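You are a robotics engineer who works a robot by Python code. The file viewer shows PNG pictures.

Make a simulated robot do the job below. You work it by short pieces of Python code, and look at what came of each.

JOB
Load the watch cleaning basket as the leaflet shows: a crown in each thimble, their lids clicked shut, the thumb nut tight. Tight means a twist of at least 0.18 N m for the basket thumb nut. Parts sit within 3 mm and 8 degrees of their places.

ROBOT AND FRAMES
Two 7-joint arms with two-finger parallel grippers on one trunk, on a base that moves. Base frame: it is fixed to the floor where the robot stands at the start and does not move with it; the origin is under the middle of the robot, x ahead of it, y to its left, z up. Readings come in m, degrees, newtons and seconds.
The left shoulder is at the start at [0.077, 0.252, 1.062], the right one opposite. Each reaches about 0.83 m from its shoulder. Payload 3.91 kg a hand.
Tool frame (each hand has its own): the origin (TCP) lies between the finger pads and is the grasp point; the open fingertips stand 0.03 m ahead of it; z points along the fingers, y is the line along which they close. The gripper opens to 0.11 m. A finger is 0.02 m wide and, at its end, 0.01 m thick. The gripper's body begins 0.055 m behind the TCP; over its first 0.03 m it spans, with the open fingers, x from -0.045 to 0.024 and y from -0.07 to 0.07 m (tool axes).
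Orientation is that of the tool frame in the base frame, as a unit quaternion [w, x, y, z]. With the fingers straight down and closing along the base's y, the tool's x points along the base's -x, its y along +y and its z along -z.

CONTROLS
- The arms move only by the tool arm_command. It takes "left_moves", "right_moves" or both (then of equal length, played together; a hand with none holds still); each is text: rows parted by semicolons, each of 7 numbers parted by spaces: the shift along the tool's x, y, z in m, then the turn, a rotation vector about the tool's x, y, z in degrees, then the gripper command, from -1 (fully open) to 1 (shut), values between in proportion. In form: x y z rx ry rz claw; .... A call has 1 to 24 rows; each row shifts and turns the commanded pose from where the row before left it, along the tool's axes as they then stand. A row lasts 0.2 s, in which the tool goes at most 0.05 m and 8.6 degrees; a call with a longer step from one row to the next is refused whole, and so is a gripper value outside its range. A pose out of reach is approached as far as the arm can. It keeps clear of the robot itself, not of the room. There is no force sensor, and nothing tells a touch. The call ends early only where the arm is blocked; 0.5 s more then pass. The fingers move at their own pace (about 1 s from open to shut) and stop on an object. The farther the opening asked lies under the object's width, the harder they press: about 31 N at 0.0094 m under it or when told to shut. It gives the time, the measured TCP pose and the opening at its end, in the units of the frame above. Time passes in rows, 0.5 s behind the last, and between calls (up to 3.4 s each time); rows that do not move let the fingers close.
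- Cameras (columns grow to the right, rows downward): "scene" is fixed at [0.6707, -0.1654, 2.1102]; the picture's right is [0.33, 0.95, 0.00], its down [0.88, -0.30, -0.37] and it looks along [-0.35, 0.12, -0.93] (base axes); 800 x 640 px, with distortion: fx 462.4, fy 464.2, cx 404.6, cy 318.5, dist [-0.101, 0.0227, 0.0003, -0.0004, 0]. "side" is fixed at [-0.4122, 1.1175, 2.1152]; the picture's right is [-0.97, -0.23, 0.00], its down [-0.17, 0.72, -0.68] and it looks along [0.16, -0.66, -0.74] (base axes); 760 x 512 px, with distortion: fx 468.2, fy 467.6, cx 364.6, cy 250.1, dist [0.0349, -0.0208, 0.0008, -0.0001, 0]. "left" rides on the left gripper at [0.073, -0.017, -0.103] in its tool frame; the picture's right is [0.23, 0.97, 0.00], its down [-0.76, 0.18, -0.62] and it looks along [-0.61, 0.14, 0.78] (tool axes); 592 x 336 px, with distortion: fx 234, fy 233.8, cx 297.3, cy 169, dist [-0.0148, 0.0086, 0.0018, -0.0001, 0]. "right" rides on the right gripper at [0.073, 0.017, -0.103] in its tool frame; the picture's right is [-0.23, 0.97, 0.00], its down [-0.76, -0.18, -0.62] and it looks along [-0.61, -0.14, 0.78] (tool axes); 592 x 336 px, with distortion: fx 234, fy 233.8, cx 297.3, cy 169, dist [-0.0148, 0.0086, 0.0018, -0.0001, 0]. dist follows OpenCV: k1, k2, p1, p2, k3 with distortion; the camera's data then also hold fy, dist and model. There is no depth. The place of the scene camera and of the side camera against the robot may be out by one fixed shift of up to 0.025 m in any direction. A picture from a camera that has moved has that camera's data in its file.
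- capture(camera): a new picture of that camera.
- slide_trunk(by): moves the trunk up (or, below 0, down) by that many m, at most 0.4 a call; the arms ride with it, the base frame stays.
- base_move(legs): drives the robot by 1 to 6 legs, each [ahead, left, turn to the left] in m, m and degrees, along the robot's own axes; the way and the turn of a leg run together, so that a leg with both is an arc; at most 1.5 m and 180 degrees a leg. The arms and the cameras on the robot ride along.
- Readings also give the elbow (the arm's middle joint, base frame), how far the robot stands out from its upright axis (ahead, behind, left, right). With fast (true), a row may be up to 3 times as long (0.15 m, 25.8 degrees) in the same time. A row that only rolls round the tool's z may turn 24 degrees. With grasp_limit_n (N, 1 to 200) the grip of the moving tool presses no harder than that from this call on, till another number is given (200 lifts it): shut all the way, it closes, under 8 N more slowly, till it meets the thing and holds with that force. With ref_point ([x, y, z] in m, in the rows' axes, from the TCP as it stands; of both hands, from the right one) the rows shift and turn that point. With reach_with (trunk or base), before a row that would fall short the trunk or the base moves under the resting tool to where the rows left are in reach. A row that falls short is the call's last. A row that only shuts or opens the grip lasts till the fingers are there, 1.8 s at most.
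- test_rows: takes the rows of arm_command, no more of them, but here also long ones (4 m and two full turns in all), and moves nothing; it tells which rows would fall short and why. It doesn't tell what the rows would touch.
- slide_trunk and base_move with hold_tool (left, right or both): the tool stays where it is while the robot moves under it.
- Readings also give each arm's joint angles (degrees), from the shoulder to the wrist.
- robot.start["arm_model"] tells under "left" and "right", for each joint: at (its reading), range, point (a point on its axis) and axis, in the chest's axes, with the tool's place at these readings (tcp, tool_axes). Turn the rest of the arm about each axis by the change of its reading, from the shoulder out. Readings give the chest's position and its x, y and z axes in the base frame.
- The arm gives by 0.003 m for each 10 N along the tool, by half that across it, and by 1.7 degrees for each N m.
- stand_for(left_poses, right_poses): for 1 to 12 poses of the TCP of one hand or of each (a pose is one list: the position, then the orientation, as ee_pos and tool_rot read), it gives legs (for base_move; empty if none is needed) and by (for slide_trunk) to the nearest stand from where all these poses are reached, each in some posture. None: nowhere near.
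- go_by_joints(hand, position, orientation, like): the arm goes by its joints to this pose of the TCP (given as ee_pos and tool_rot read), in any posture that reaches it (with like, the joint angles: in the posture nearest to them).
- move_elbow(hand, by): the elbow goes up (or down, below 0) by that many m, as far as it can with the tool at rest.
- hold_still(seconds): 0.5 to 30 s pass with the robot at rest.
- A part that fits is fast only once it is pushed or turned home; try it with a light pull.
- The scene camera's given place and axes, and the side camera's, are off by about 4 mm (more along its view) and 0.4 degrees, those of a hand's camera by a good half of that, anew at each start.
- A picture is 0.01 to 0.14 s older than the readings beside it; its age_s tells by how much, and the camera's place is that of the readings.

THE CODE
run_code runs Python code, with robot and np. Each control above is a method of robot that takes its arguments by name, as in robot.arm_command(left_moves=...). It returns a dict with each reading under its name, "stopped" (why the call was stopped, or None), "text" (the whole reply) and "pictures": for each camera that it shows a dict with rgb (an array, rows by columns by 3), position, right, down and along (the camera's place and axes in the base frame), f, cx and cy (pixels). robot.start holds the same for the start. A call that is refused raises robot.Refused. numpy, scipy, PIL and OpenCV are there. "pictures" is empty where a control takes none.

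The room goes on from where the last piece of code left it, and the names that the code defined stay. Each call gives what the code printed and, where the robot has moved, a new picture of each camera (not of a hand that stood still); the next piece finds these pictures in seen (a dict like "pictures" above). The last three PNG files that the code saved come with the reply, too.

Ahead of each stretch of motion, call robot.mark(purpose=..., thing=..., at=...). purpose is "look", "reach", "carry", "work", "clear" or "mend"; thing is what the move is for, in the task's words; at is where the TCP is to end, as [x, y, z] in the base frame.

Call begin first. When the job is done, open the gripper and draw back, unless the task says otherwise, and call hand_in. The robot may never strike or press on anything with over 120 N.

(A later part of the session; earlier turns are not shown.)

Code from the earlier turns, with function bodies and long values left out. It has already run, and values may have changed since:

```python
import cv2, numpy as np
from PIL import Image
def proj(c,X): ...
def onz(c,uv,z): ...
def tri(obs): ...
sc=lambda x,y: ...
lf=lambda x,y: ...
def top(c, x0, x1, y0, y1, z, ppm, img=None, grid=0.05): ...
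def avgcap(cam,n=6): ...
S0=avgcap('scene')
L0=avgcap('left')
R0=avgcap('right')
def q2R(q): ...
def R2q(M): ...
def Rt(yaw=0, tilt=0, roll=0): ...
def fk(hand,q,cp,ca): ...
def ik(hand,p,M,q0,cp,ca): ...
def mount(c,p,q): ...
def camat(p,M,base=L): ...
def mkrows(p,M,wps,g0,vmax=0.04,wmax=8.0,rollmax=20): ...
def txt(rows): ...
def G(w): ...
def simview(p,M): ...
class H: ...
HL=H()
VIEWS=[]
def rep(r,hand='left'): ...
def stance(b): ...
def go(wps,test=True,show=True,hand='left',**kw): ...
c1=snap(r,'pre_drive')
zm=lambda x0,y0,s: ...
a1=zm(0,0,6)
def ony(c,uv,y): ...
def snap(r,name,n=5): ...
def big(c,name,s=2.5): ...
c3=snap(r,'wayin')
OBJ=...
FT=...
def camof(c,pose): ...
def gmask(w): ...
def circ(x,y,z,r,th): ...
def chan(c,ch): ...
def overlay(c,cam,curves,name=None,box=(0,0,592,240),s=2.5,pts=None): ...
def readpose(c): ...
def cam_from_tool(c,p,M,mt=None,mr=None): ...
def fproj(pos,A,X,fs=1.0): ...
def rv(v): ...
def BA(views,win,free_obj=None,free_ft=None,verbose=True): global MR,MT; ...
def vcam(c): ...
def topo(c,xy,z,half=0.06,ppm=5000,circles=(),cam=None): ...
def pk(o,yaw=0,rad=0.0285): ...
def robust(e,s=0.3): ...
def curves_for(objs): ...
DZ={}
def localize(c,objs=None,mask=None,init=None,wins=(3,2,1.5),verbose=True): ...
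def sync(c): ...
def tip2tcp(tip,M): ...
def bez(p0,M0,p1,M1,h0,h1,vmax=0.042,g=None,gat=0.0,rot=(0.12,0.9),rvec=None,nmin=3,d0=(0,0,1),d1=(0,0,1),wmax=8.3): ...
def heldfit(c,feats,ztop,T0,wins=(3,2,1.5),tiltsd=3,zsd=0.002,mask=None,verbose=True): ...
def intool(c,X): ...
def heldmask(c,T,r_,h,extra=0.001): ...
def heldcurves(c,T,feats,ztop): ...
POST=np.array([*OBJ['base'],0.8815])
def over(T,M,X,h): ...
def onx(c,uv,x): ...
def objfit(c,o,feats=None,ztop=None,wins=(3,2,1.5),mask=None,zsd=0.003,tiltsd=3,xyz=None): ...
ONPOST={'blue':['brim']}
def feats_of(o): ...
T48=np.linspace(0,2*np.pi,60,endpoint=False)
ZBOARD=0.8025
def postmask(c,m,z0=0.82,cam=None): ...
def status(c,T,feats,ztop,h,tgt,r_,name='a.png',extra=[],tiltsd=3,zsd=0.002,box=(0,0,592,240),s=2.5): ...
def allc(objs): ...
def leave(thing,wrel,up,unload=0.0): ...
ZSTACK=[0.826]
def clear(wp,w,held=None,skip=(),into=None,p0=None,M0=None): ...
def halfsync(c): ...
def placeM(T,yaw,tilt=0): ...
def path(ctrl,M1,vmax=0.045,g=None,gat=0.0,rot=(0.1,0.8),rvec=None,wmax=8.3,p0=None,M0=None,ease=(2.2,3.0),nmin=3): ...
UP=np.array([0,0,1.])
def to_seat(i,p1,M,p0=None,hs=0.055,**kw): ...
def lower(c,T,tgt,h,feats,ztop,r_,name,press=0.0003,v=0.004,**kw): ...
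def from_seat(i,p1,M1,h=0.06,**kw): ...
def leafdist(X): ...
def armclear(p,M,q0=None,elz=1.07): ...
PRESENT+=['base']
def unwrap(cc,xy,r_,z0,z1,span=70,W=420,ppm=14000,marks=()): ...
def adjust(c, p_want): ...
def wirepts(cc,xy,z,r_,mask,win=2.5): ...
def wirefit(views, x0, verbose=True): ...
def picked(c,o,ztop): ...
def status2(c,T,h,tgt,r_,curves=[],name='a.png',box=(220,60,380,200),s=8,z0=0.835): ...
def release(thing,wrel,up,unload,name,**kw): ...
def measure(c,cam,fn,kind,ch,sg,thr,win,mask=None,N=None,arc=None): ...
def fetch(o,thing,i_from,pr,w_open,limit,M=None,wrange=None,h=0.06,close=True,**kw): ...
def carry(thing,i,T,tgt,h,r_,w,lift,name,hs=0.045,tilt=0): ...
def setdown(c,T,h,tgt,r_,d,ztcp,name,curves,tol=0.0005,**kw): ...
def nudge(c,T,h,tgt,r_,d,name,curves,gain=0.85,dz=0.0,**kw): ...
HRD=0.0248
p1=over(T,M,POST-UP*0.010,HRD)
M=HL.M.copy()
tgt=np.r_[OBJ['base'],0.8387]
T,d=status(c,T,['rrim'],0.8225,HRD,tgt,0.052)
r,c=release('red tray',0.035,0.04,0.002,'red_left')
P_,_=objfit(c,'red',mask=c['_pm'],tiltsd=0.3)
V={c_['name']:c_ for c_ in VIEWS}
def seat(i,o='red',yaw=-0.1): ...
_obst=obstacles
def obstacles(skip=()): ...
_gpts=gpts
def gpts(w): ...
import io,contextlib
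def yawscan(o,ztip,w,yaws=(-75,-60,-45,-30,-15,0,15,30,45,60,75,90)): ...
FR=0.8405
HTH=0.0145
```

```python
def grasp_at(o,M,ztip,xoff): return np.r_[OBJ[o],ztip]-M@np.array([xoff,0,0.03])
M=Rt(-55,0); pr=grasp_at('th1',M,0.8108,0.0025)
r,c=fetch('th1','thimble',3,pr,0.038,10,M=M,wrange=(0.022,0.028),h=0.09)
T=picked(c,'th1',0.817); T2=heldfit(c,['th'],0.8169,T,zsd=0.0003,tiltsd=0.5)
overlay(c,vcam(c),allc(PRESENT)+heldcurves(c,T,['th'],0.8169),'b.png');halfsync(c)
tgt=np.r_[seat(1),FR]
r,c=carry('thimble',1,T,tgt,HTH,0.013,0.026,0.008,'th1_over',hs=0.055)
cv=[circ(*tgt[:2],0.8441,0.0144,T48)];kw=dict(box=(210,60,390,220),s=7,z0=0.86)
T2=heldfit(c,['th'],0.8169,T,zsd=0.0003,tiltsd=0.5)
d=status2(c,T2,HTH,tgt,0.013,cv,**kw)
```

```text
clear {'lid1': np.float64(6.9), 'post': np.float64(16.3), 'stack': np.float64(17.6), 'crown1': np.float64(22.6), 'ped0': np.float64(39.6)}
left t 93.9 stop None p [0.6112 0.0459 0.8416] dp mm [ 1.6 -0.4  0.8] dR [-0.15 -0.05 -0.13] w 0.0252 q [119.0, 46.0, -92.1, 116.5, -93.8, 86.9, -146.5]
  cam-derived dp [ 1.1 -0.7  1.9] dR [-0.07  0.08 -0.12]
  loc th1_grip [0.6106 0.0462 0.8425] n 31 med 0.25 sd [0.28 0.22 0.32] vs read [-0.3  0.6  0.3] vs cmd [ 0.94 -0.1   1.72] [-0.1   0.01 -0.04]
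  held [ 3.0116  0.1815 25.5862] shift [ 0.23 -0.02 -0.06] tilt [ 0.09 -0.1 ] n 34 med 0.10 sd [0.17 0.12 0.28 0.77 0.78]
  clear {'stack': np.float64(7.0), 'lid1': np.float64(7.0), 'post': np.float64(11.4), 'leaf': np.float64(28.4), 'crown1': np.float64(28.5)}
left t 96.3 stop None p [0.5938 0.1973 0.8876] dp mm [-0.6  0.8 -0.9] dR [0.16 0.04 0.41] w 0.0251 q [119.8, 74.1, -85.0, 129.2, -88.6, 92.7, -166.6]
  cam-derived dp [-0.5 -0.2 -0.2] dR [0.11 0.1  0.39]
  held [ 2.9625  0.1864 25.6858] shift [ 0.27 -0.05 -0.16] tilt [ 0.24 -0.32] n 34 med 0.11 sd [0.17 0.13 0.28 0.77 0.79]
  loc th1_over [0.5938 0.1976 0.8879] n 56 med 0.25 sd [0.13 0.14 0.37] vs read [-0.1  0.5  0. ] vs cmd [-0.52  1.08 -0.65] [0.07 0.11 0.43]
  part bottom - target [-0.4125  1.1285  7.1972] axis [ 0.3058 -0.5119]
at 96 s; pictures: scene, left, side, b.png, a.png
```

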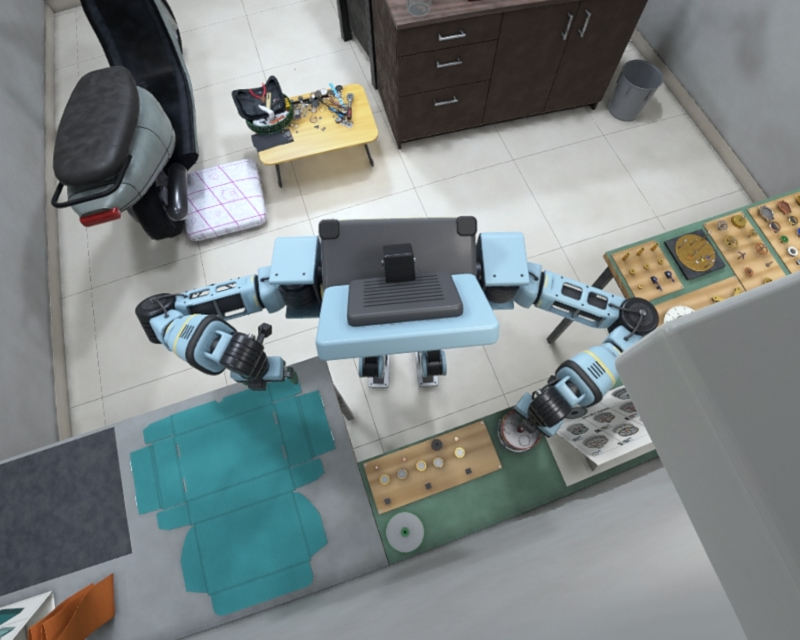

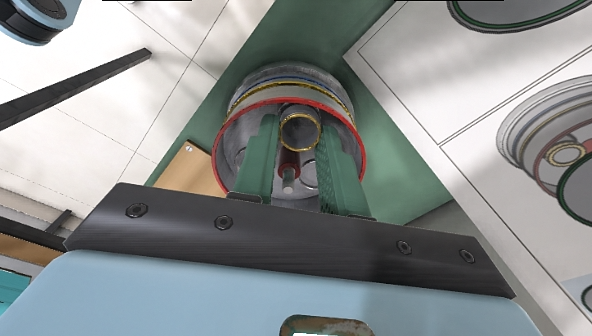

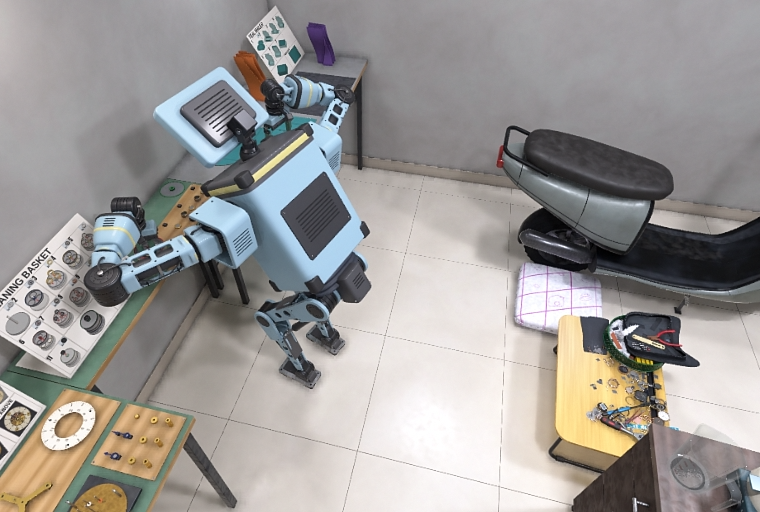

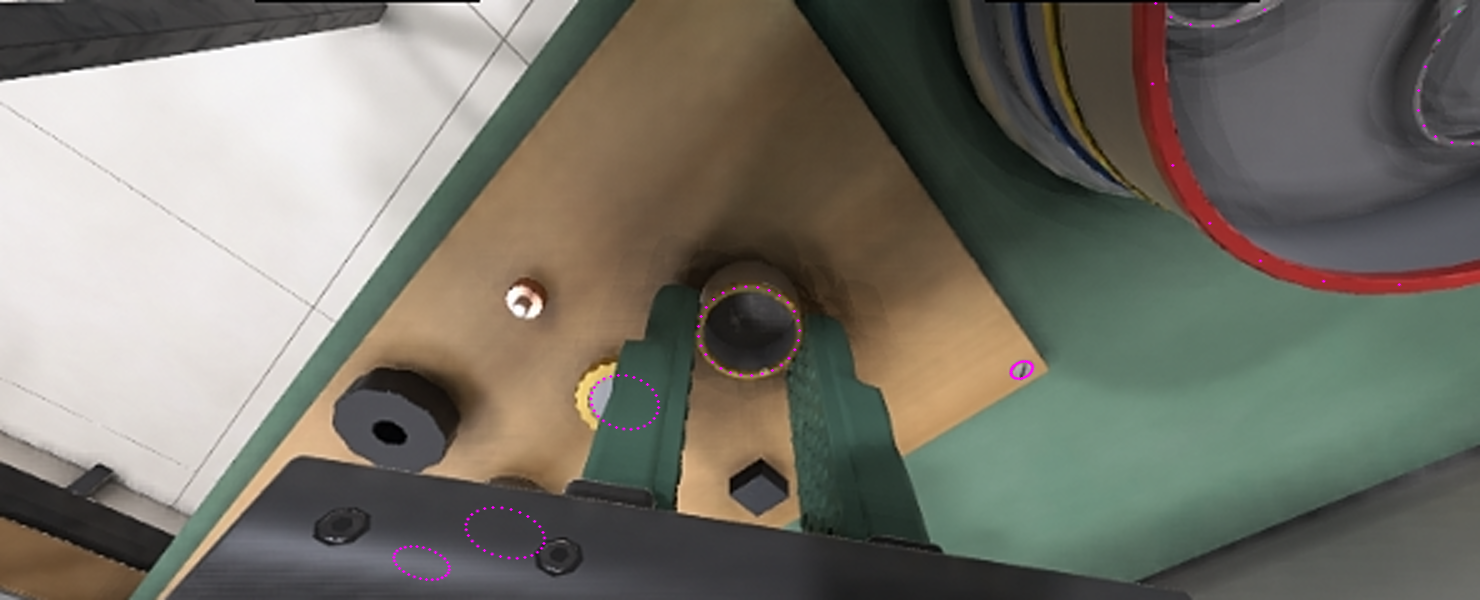

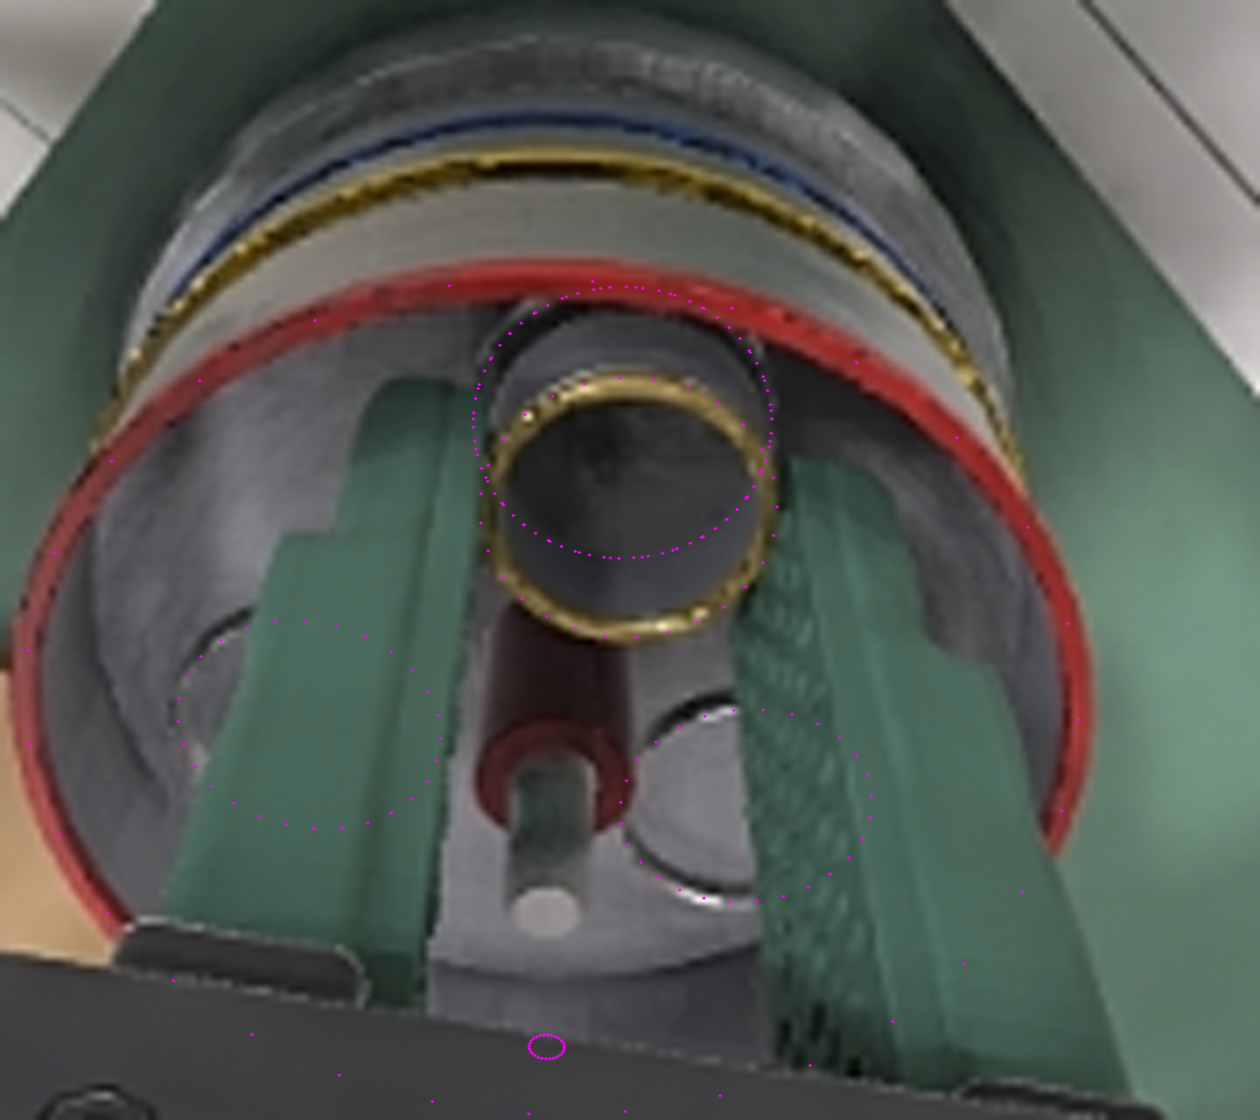

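```python
def seat_thimble(o,i,c,T,d):
    tgt=np.r_[seat(i),FR];cv=[circ(*tgt[:2],0.8441,0.0144,T48)]
    r,c,d=setdown(c,T,HTH,tgt,0.013,d,c['tp'][2]-d[2]-0.0003,o+'_down',cv,**kw)
    T=heldfit(c,['th'],0.8169,T,zsd=0.0005,tiltsd=1,mask=postmask(c,gmask(c['w']-0.002),0.86))
    assert d[2]<0.0018 and np.hypot(*d[:2])<0.0013
    r,c=release('thimble',0.034,0.027,0,o+'_left')
    OBJ[o]=list(tgt[:2]);DZ[o]=FR-ZBOARD
    P_,ax=objfit(c,o,mask=c['_pm'],zsd=0.001,tiltsd=2); OBJ[o]=list(P_[:2])
    overlay(c,vcam(c),allc([o,'red']),'b.png',box=(210,30,390,200),s=6); return r,c
r,c=seat_thimble('th1',1,c,T2,d)
```

```text
left t 97.4 stop None p [0.5942 0.1942 0.8803] dp mm [-0.6 -1.2 -0.7] dR [0.16 0.04 0.41] w 0.0251 q [124.1, 73.8, -90.1, 129.1, -88.6, 91.0, -166.4]
  cam-derived dp [-0.5  0.2 -0. ] dR [ 0.05 -0.1   0.32]
  loc th1_down [0.595  0.1956 0.8809] n 54 med 0.10 sd [0.11 0.12 0.31] vs read [0.5 0.4 0.3] vs cmd [ 0.21  0.19 -0.14] [ 0.03 -0.01  0.41]
  part bottom - target [ 0.8119 -0.9129  0.1996] axis [ 0.1856 -0.4701]
  held [ 2.8737  0.1616 25.8427] shift [ 0.03 -0.09 -0.16] tilt [ 0.26 -0.38] n 29 med 0.09 sd [0.26 0.16 0.46 1.27 1.33]
  cam-derived dp [ 0.3 -0.1 -0.3] dR [ 0.15 -0.04  0.41]
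  loc th1_left [0.5952 0.1961 0.9077] n 92 med 0.11 sd [0.13 0.13 0.26] vs read [0.1 0.6 0.1] vs cmd [ 0.38  0.71 -0.36] [0.14 0.06 0.45]
   th1 [0.5937 0.1981 0.8535] vs expected [ 0.86 -1.11 -1.44] tilt [ 1.2 -1. ]
at 99 s; pictures: scene, left, side, a.png, b.png
```

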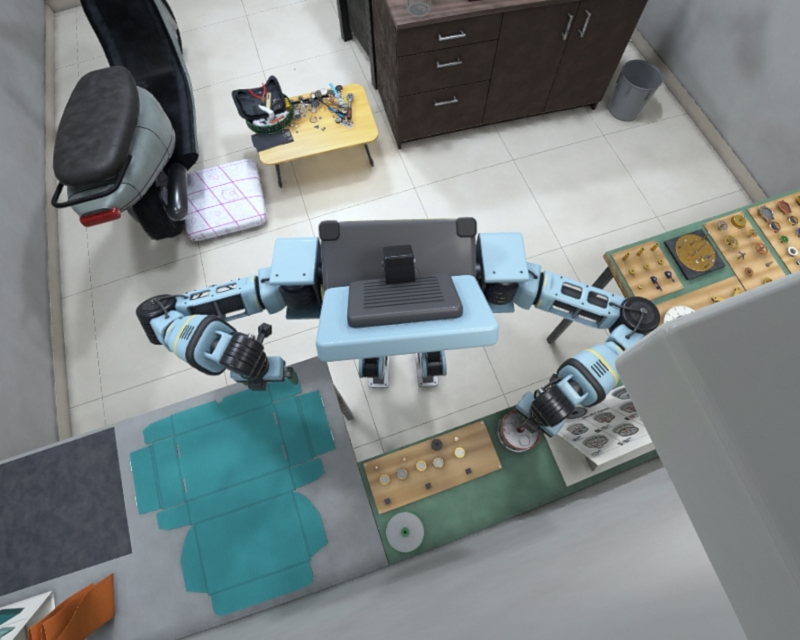

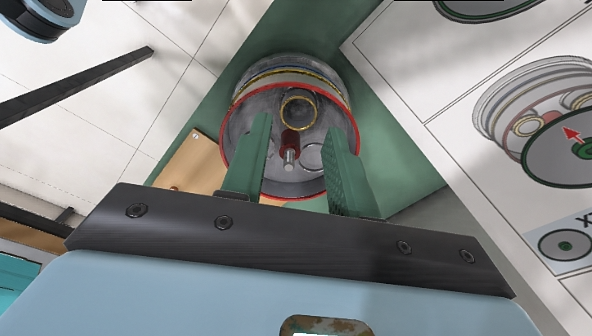

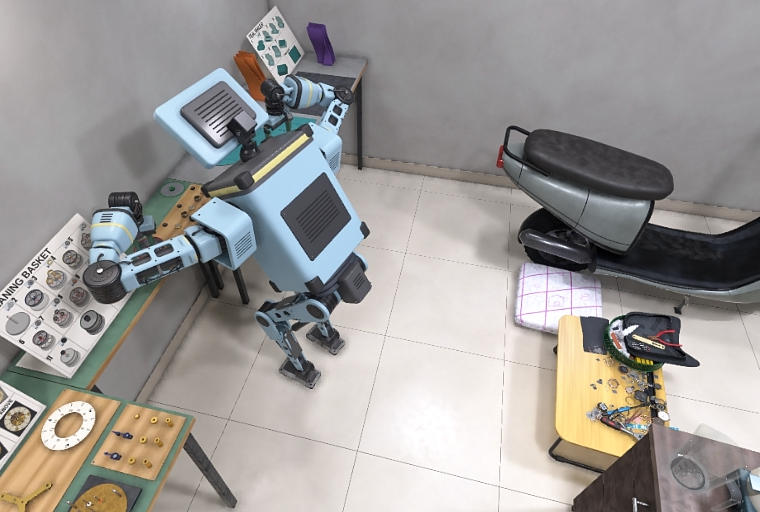

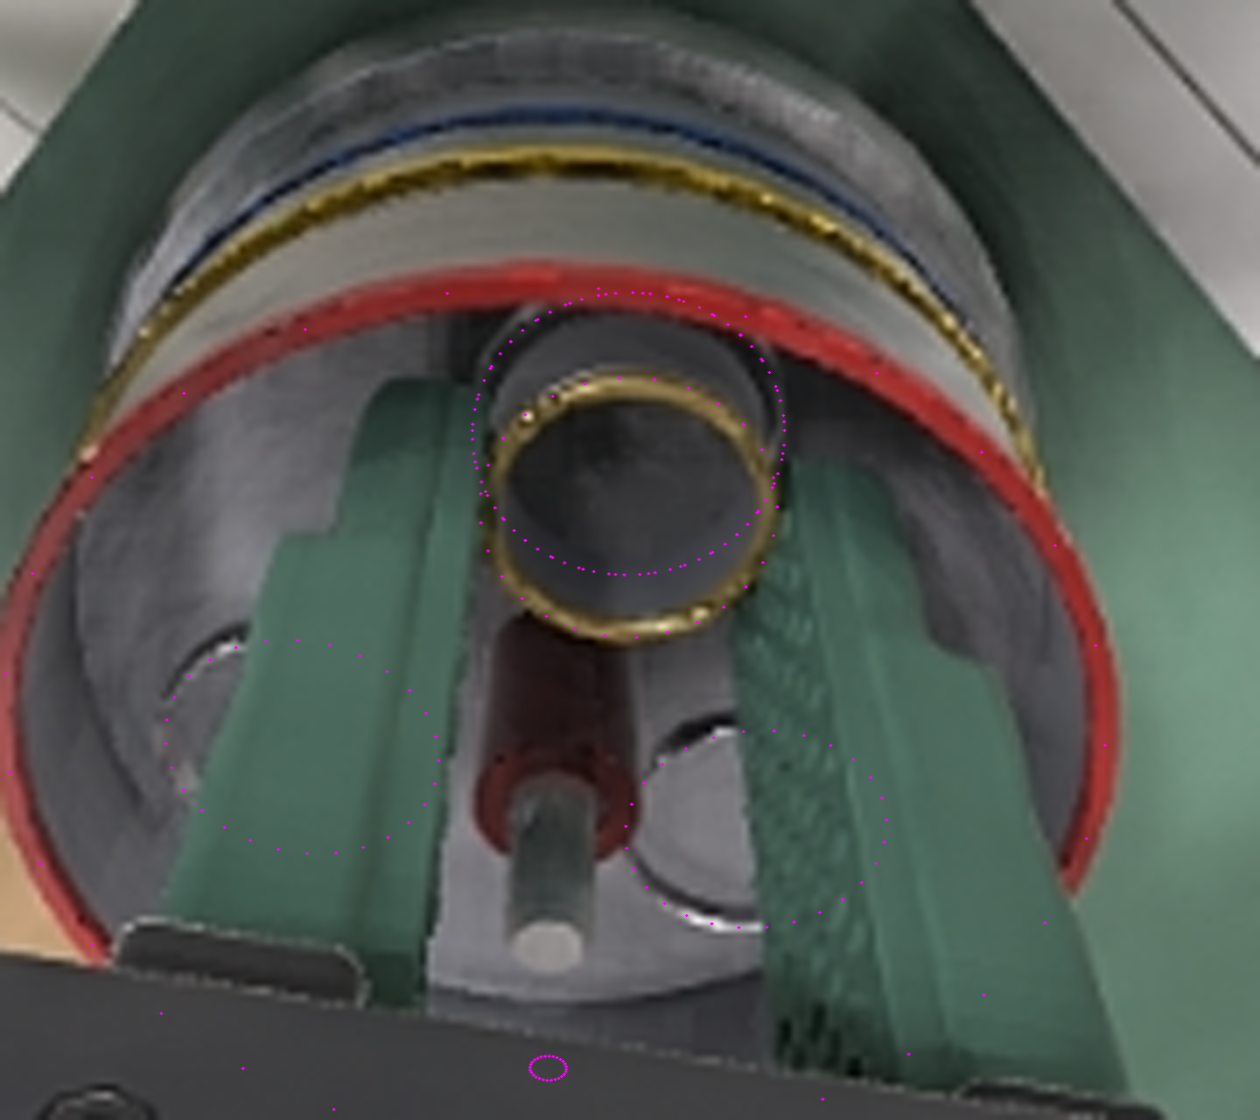

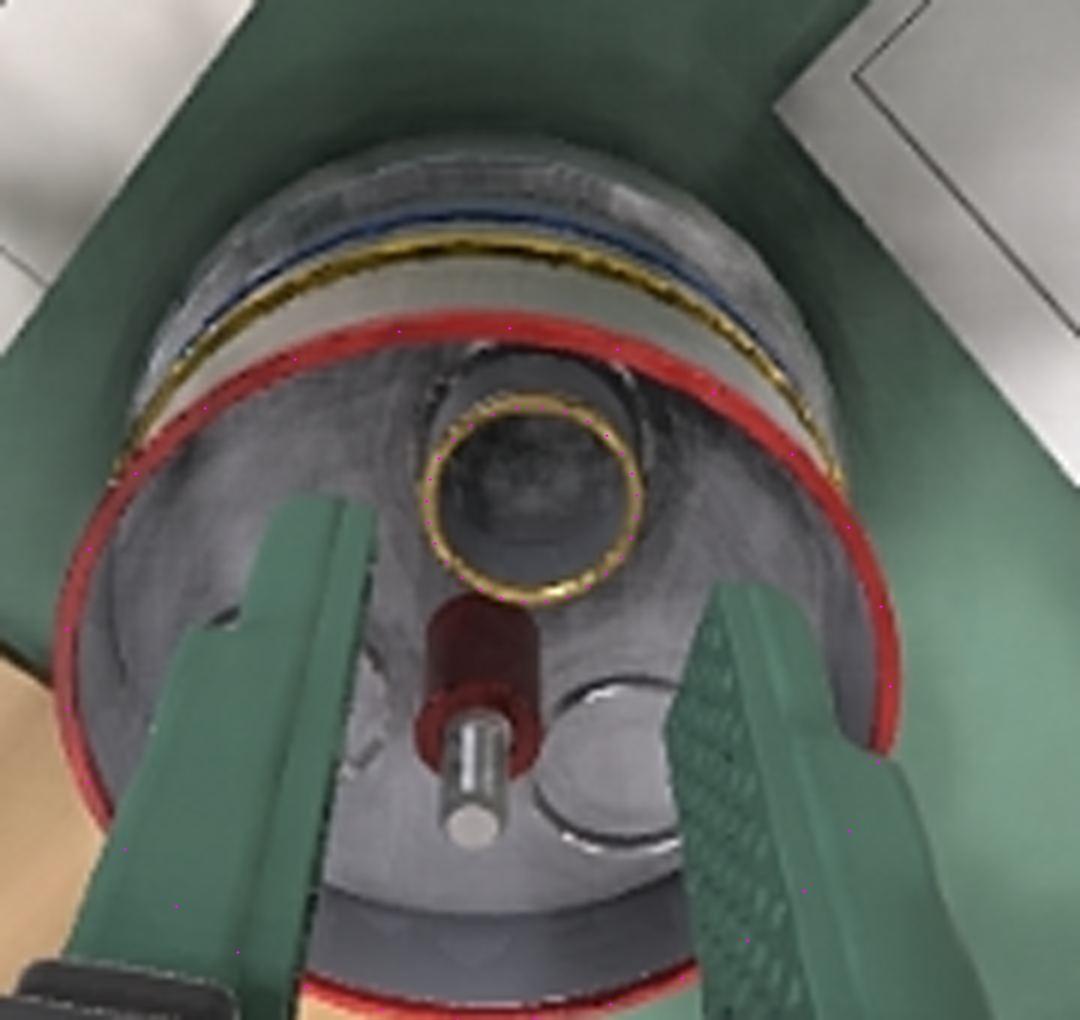

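```python
import inspect
if 'th1' not in PRESENT: pass
halfsync(c); M=Rt(-60,0); pr=grasp_at('th2',M,0.8108,-0.0025)
r,c=fetch('th2','thimble',1,pr,0.038,10,M=M,wrange=(0.022,0.028),h=0.09)
T=picked(c,'th2',0.817); print(T[0])
overlay(c,vcam(c),allc(PRESENT+['th2']),'a.png')
```

```text
clear {'nut': np.float64(6.3), 'stack': np.float64(10.8), 'lid2': np.float64(13.3), 'post': np.float64(19.9), 'leaf': np.float64(28.6)}
left t 102.4 stop None p [ 0.6082 -0.0574  0.8411] dp mm [-1.5 -0.4  0.3] dR [-0.2   0.11 -0.26] w 0.0255 q [120.5, 28.2, -93.0, 103.7, -92.3, 86.5, -146.6]
  cam-derived dp [-0.9  0.5 -0. ] dR [-0.22  0.12 -0.16]
  loc th2_grip [ 0.6097 -0.0561  0.8407] n 58 med 0.11 sd [0.22 0.1  0.48] vs read [ 1.4  1.1 -0.3] vs cmd [ 0.05  0.89 -0.13] [-0.2   0.1  -0.26]
[-0.0032  0.      0.0237]
at 102 s; pictures: scene, left, side, a.png
```

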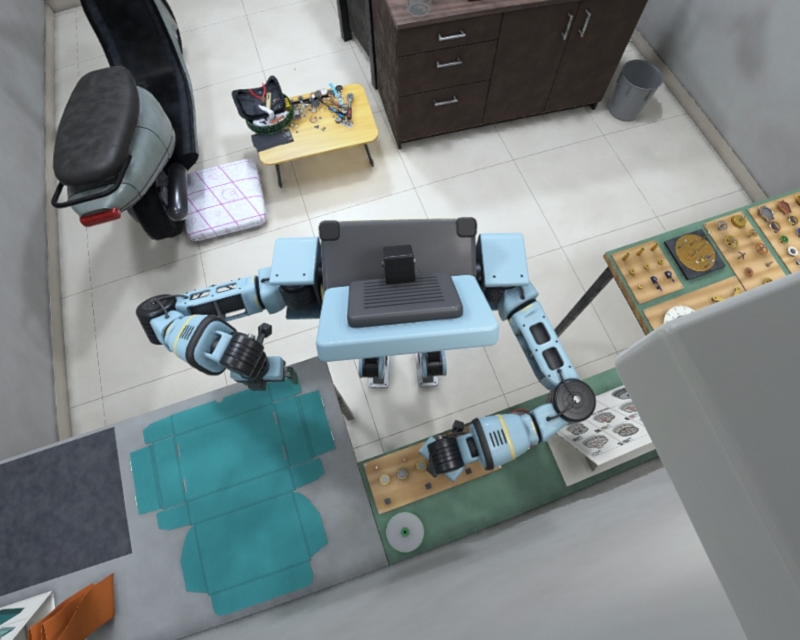

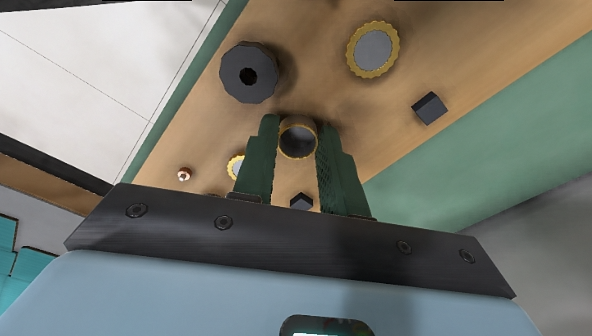

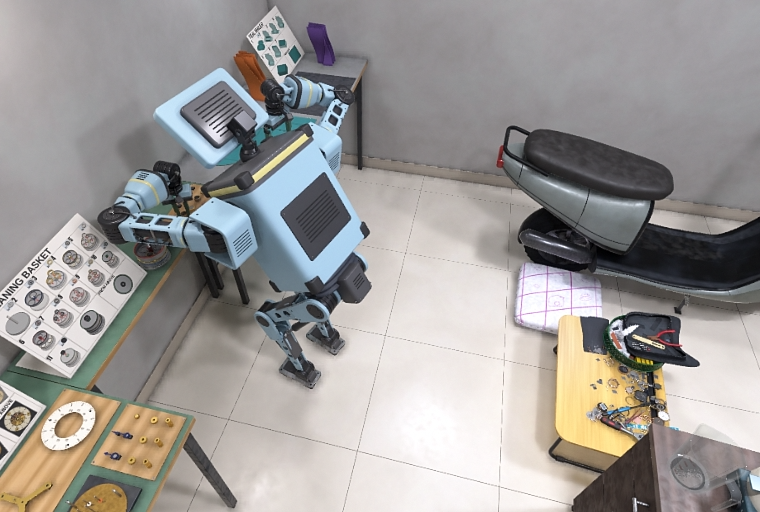

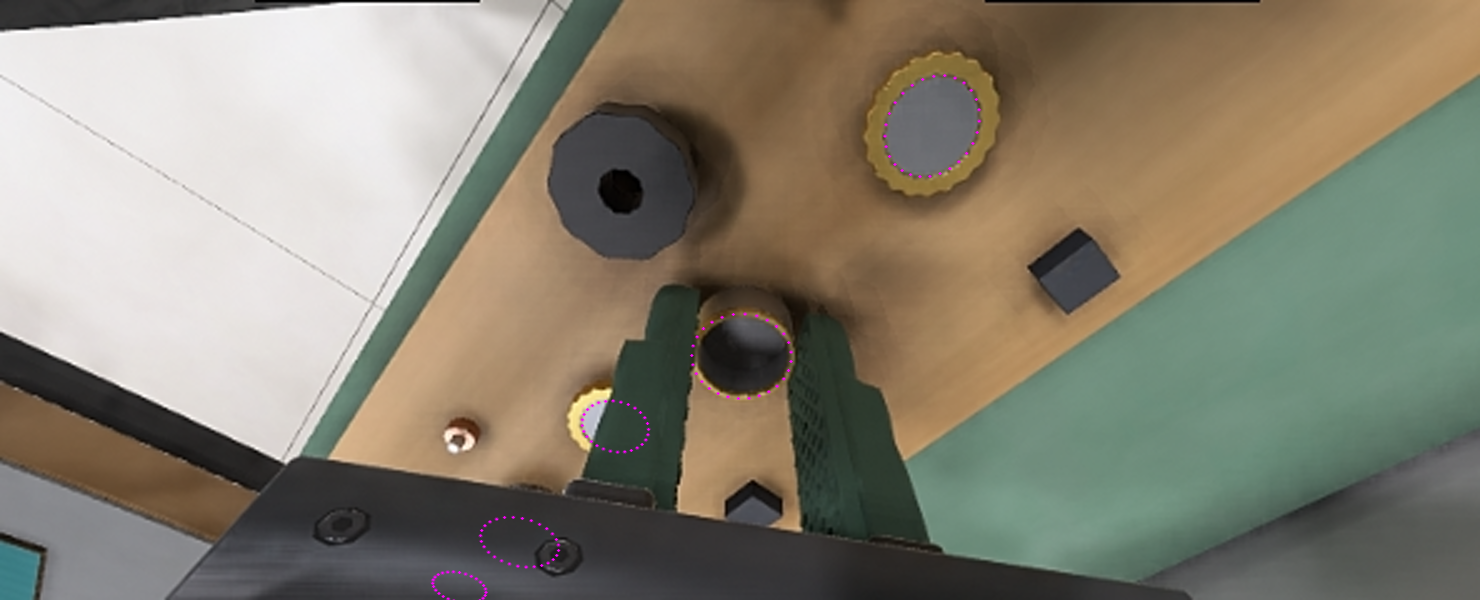

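```python
halfsync(c); tgt=np.r_[seat(0),FR]
r,c=carry('thimble',0,T,tgt,HTH,0.013,0.026,0.008,'th2_over',hs=0.055)
T2=heldfit(c,['th'],0.8169,T,zsd=0.0003,tiltsd=0.5); d=status2(c,T2,HTH,tgt,0.013,[],**kw)
```

```text
clear {'stack': np.float64(6.4), 'nut': np.float64(8.9), 'leaf': np.float64(11.9), 'post': np.float64(12.2), 'lid2': np.float64(14.5)}
left t 105.2 stop None p [0.6315 0.1729 0.8867] dp mm [-1.4 -1.2  0. ] dR [ 0.23 -0.23  0.  ] w 0.0255 q [125.7, 67.3, -91.0, 120.7, -88.1, 91.3, -108.6]
  cam-derived dp [-0.1 -0.7  0.6] dR [ 0.3  -0.17 -0.04]
  held [-2.6415  0.1255 23.8367] shift [-0.16  0.54 -0.16] tilt [ 0.25 -0.35] n 32 med 0.11 sd [0.19 0.16 0.29 0.77 0.79]
  loc th2_over [0.6325 0.1735 0.8864] n 123 med 0.19 sd [0.12 0.08 0.13] vs read [ 0.2  0.1 -0.7] vs cmd [-0.44 -0.6  -0.23] [ 0.17 -0.19 -0.03]
  part bottom - target [-0.9705 -0.3754  7.6193] axis [ 0.3651 -0.3165]
at 105 s; pictures: scene, left, side, a.png
```

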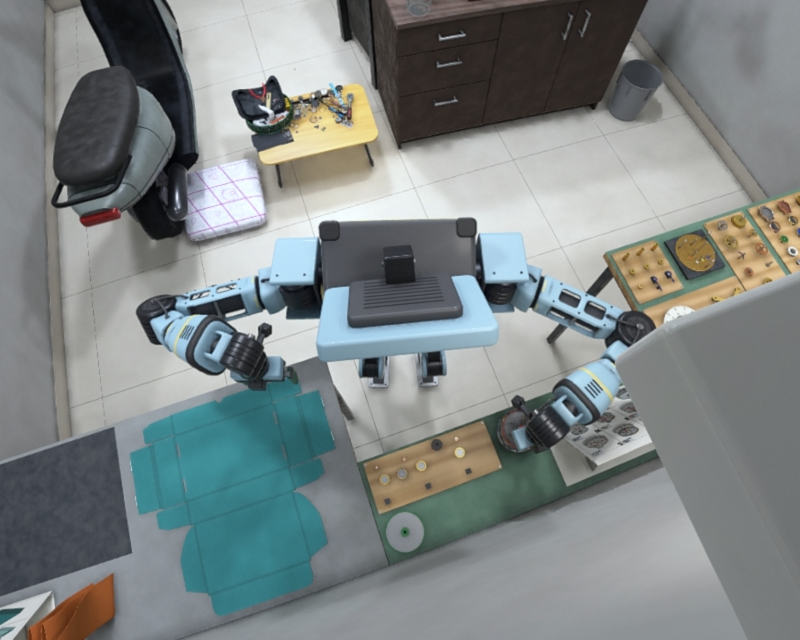

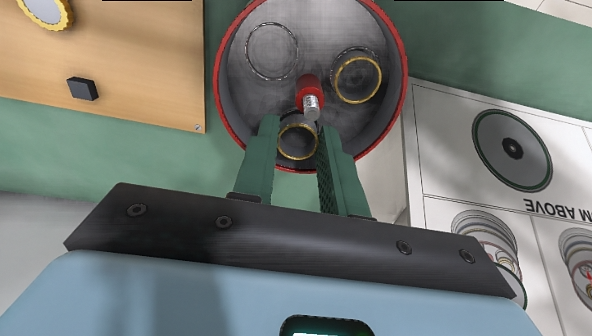

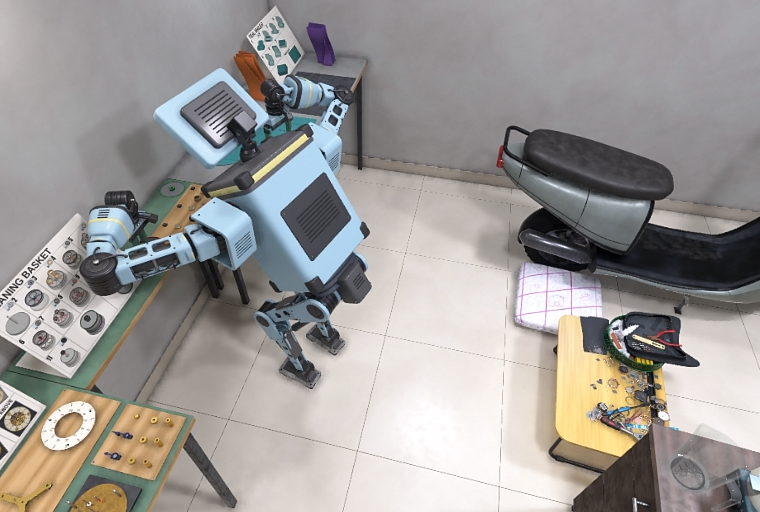

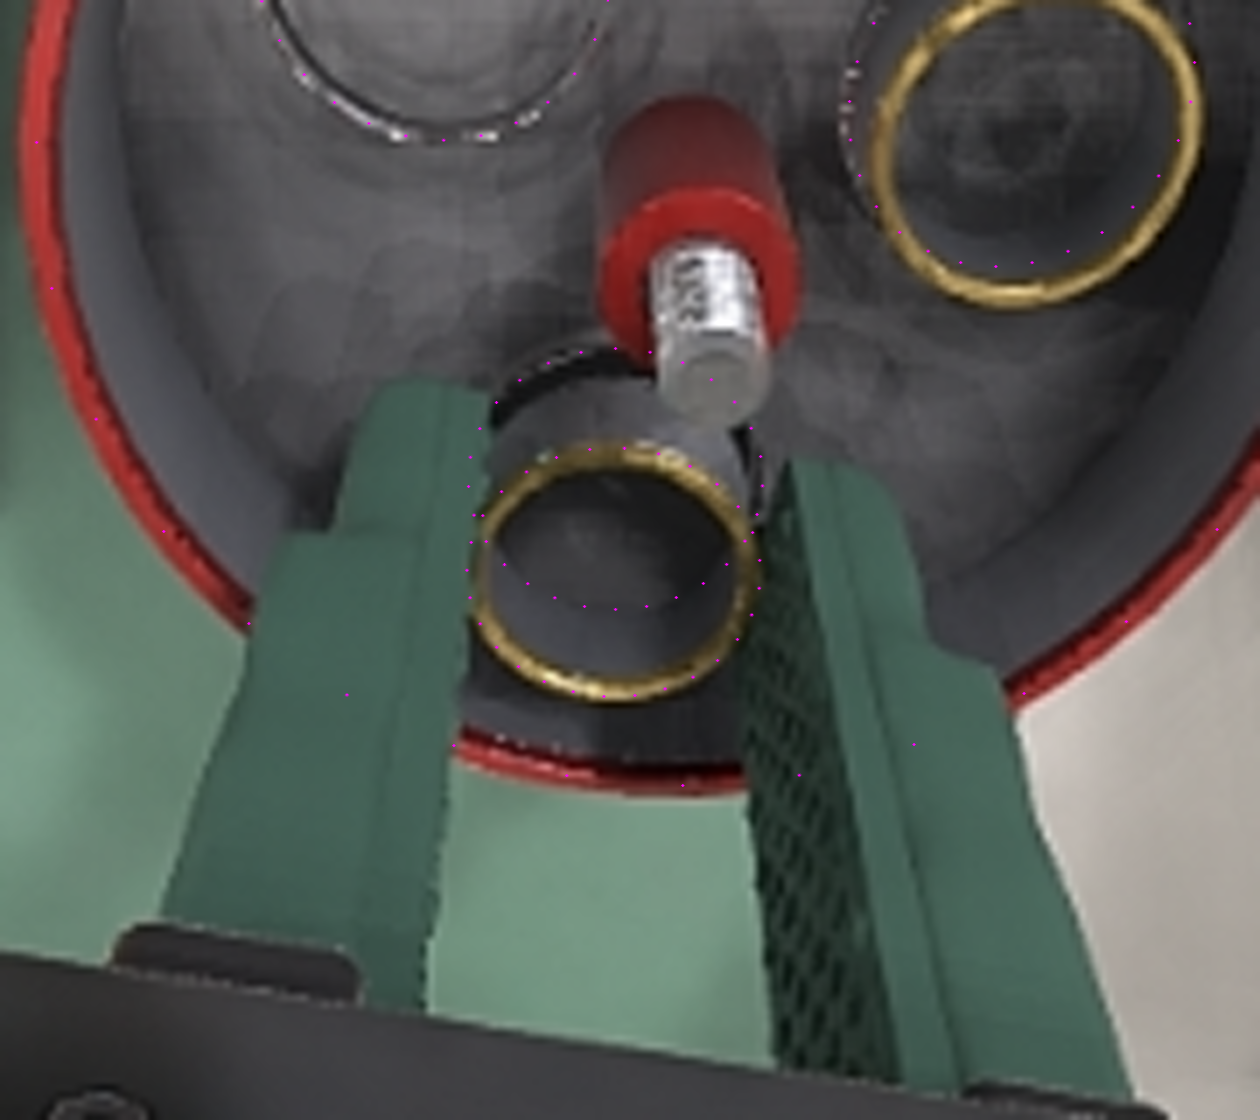

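```python
r,c=seat_thimble('th2',0,c,T2,d)
```

```text
left t 106.3 stop None p [0.6325 0.1729 0.88  ] dp mm [-1.4 -1.6  1.2] dR [ 0.23 -0.23  0.  ] w 0.0255 q [124.8, 67.2, -91.4, 120.7, -88.9, 90.4, -108.6]
  cam-derived dp [-2.5 -1.6  0.4] dR [ 0.16 -0.2   0.11]
  loc th2_down [0.6331 0.1731 0.8791] n 132 med 0.11 sd [0.11 0.07 0.12] vs read [ 0.9 -0.  -0.6] vs cmd [-0.83 -1.37  0.38] [ 0.11 -0.2  -0.05]
  part bottom - target [-0.3858 -0.8084  0.3063] axis [ 0.3572 -0.2585]
  held [-2.581   0.2066 23.913 ] shift [ 0.04  0.09 -0.08] tilt [ 0.39 -0.14] n 21 med 0.01 sd [0.32 0.22 0.48 1.41 1.35]
  cam-derived dp [-1.8 -0.2  1. ] dR [-0.16 -0.17  0.01]
  loc th2_left [0.6328 0.1737 0.9067] n 133 med 0.10 sd [0.14 0.09 0.13] vs read [ 0.1 -0.2 -0.1] vs cmd [-1.11 -0.74  0.97] [-0.16 -0.16 -0.04]
   th2 [0.6362 0.1733 0.8537] vs expected [ 0.14 -0.83 -1.23] tilt [1.4 0.3]
at 108 s; pictures: scene, left, side, a.png, b.png
```

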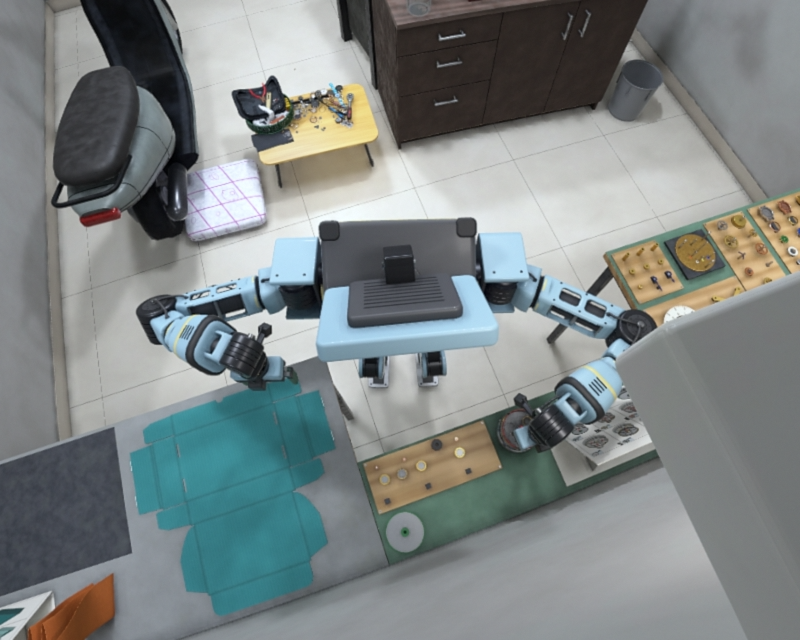

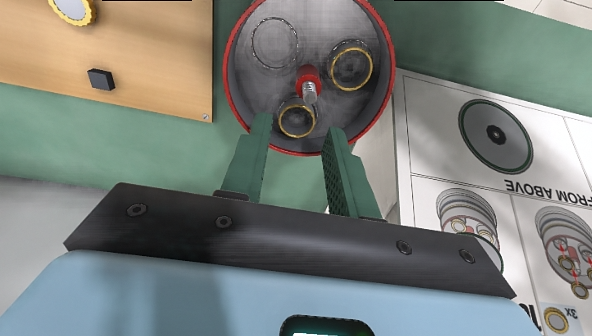

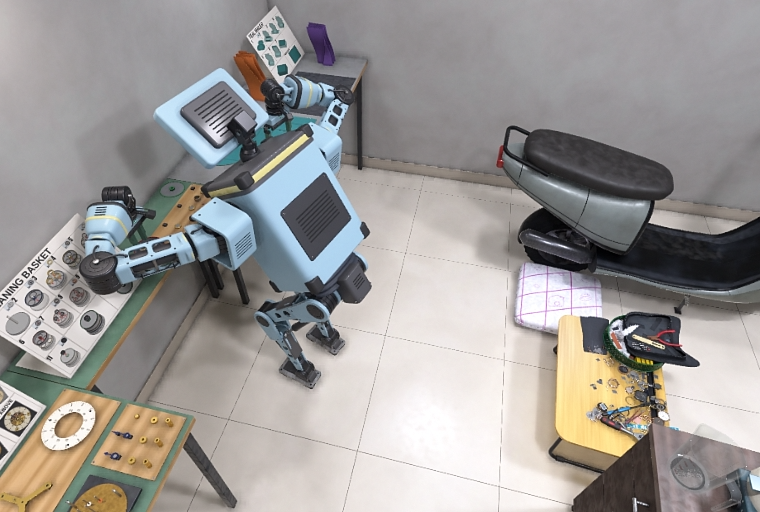

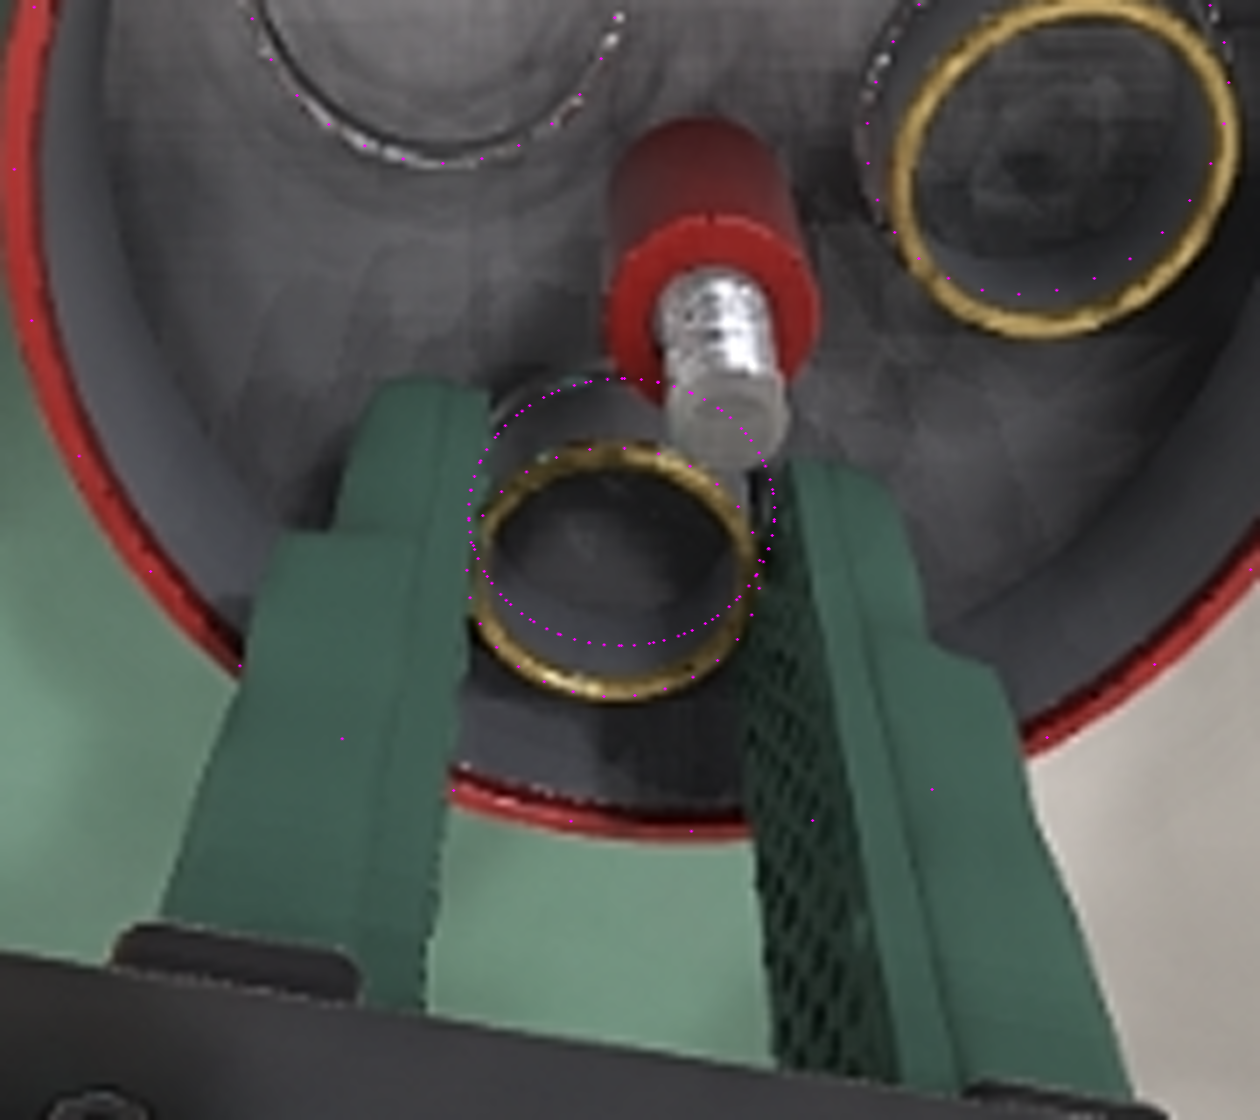

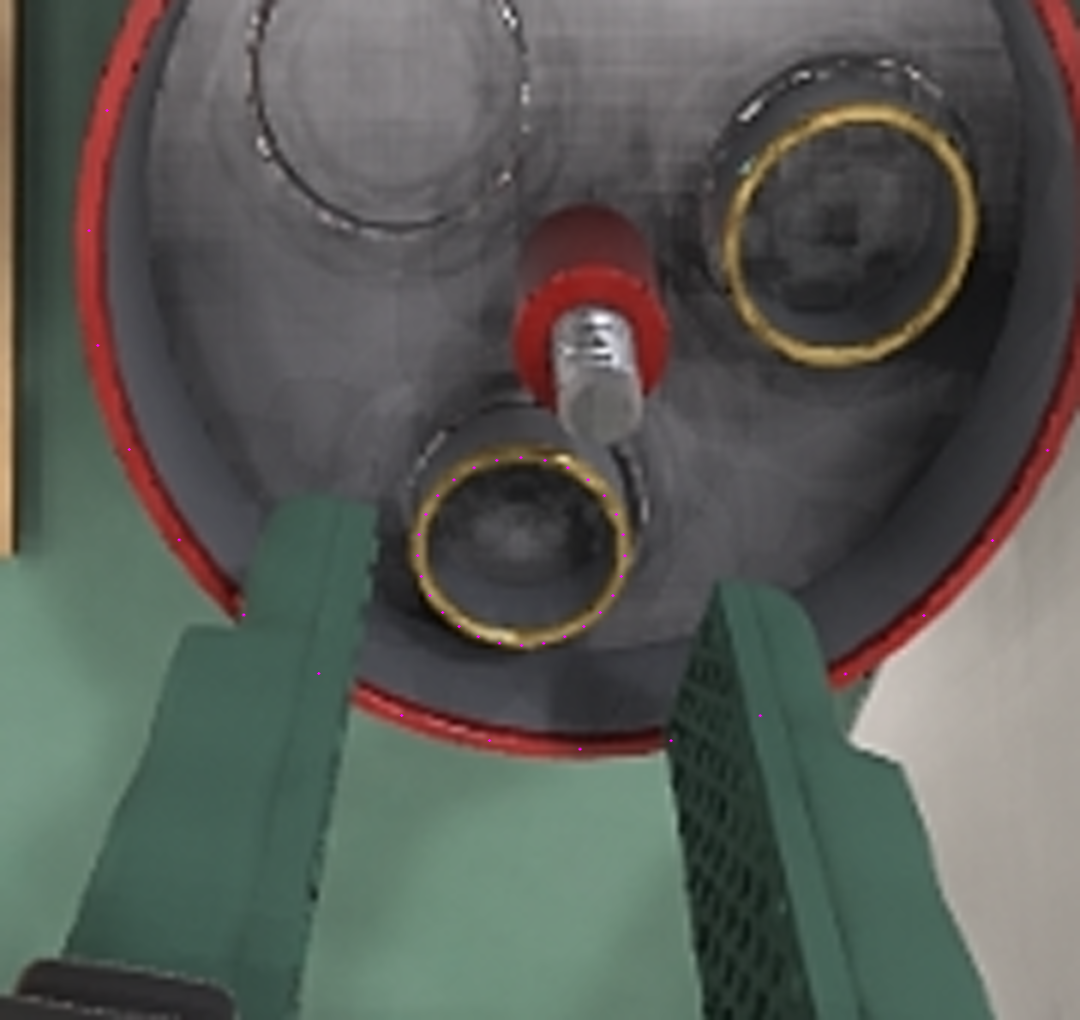

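```python
def V(n): return [v for v in VIEWS if v['name']==n][-1]
def vis(c,X):
    if 'tp' not in c: return None
    cam=vcam(c); 
    if (np.array(X)-cam['position'])@cam['along']<0.02: return None
    u=proj(cam,np.array([X]))[0]
    if not(5<u[0]<587 and 5<u[1]<330): return None
    if gmask(c['w'])[int(u[1]),int(u[0])]: return None
    return u,np.linalg.norm(np.array(X)-cam['position'])
def tiles(X,n=10,half=0.014,S=300,views=None):
    L=[(vis(v,X),v) for v in (views or VIEWS)]; L=[(a[1],a[0],v) for a,v in L if a]; L.sort(key=lambda t:t[0]); out=[]
    for dist,u,v in L[:n]:
        h=half*234/dist*1.15; s=S/(2*h); Mx=np.float32([[s,0,S/2-s*u[0]],[0,s,S/2-s*u[1]]])
        im=cv2.warpAffine(v['rgb'],Mx,(S,S),flags=cv2.INTER_CUBIC); cam=vcam(v); el=np.degrees(np.arcsin((cam['position'][2]-X[2])/dist))
        cv2.putText(im,'%s %.0fmm el%.0f'%(v['name'],dist*1e3,el),(3,14),0,0.45,(255,255,0),1); cv2.drawMarker(im,(S//2,S//2),(0,255,255),0,8,1); out.append(im)
    while len(out)%5: out.append(np.zeros((S,S,3),np.uint8))
    return np.vstack([np.hstack(out[i:i+5]) for i in range(0,len(out),5)])
Image.fromarray(np.vstack([tiles([*OBJ[o],0.806],5) for o in ['crown1','crown2','crown3']])).save('a.png')
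Image.fromarray(tiles([*OBJ['nut'],0.812],10,half=0.025)).save('b.png')
```

```text
at 108 s; pictures: a.png, b.png
```

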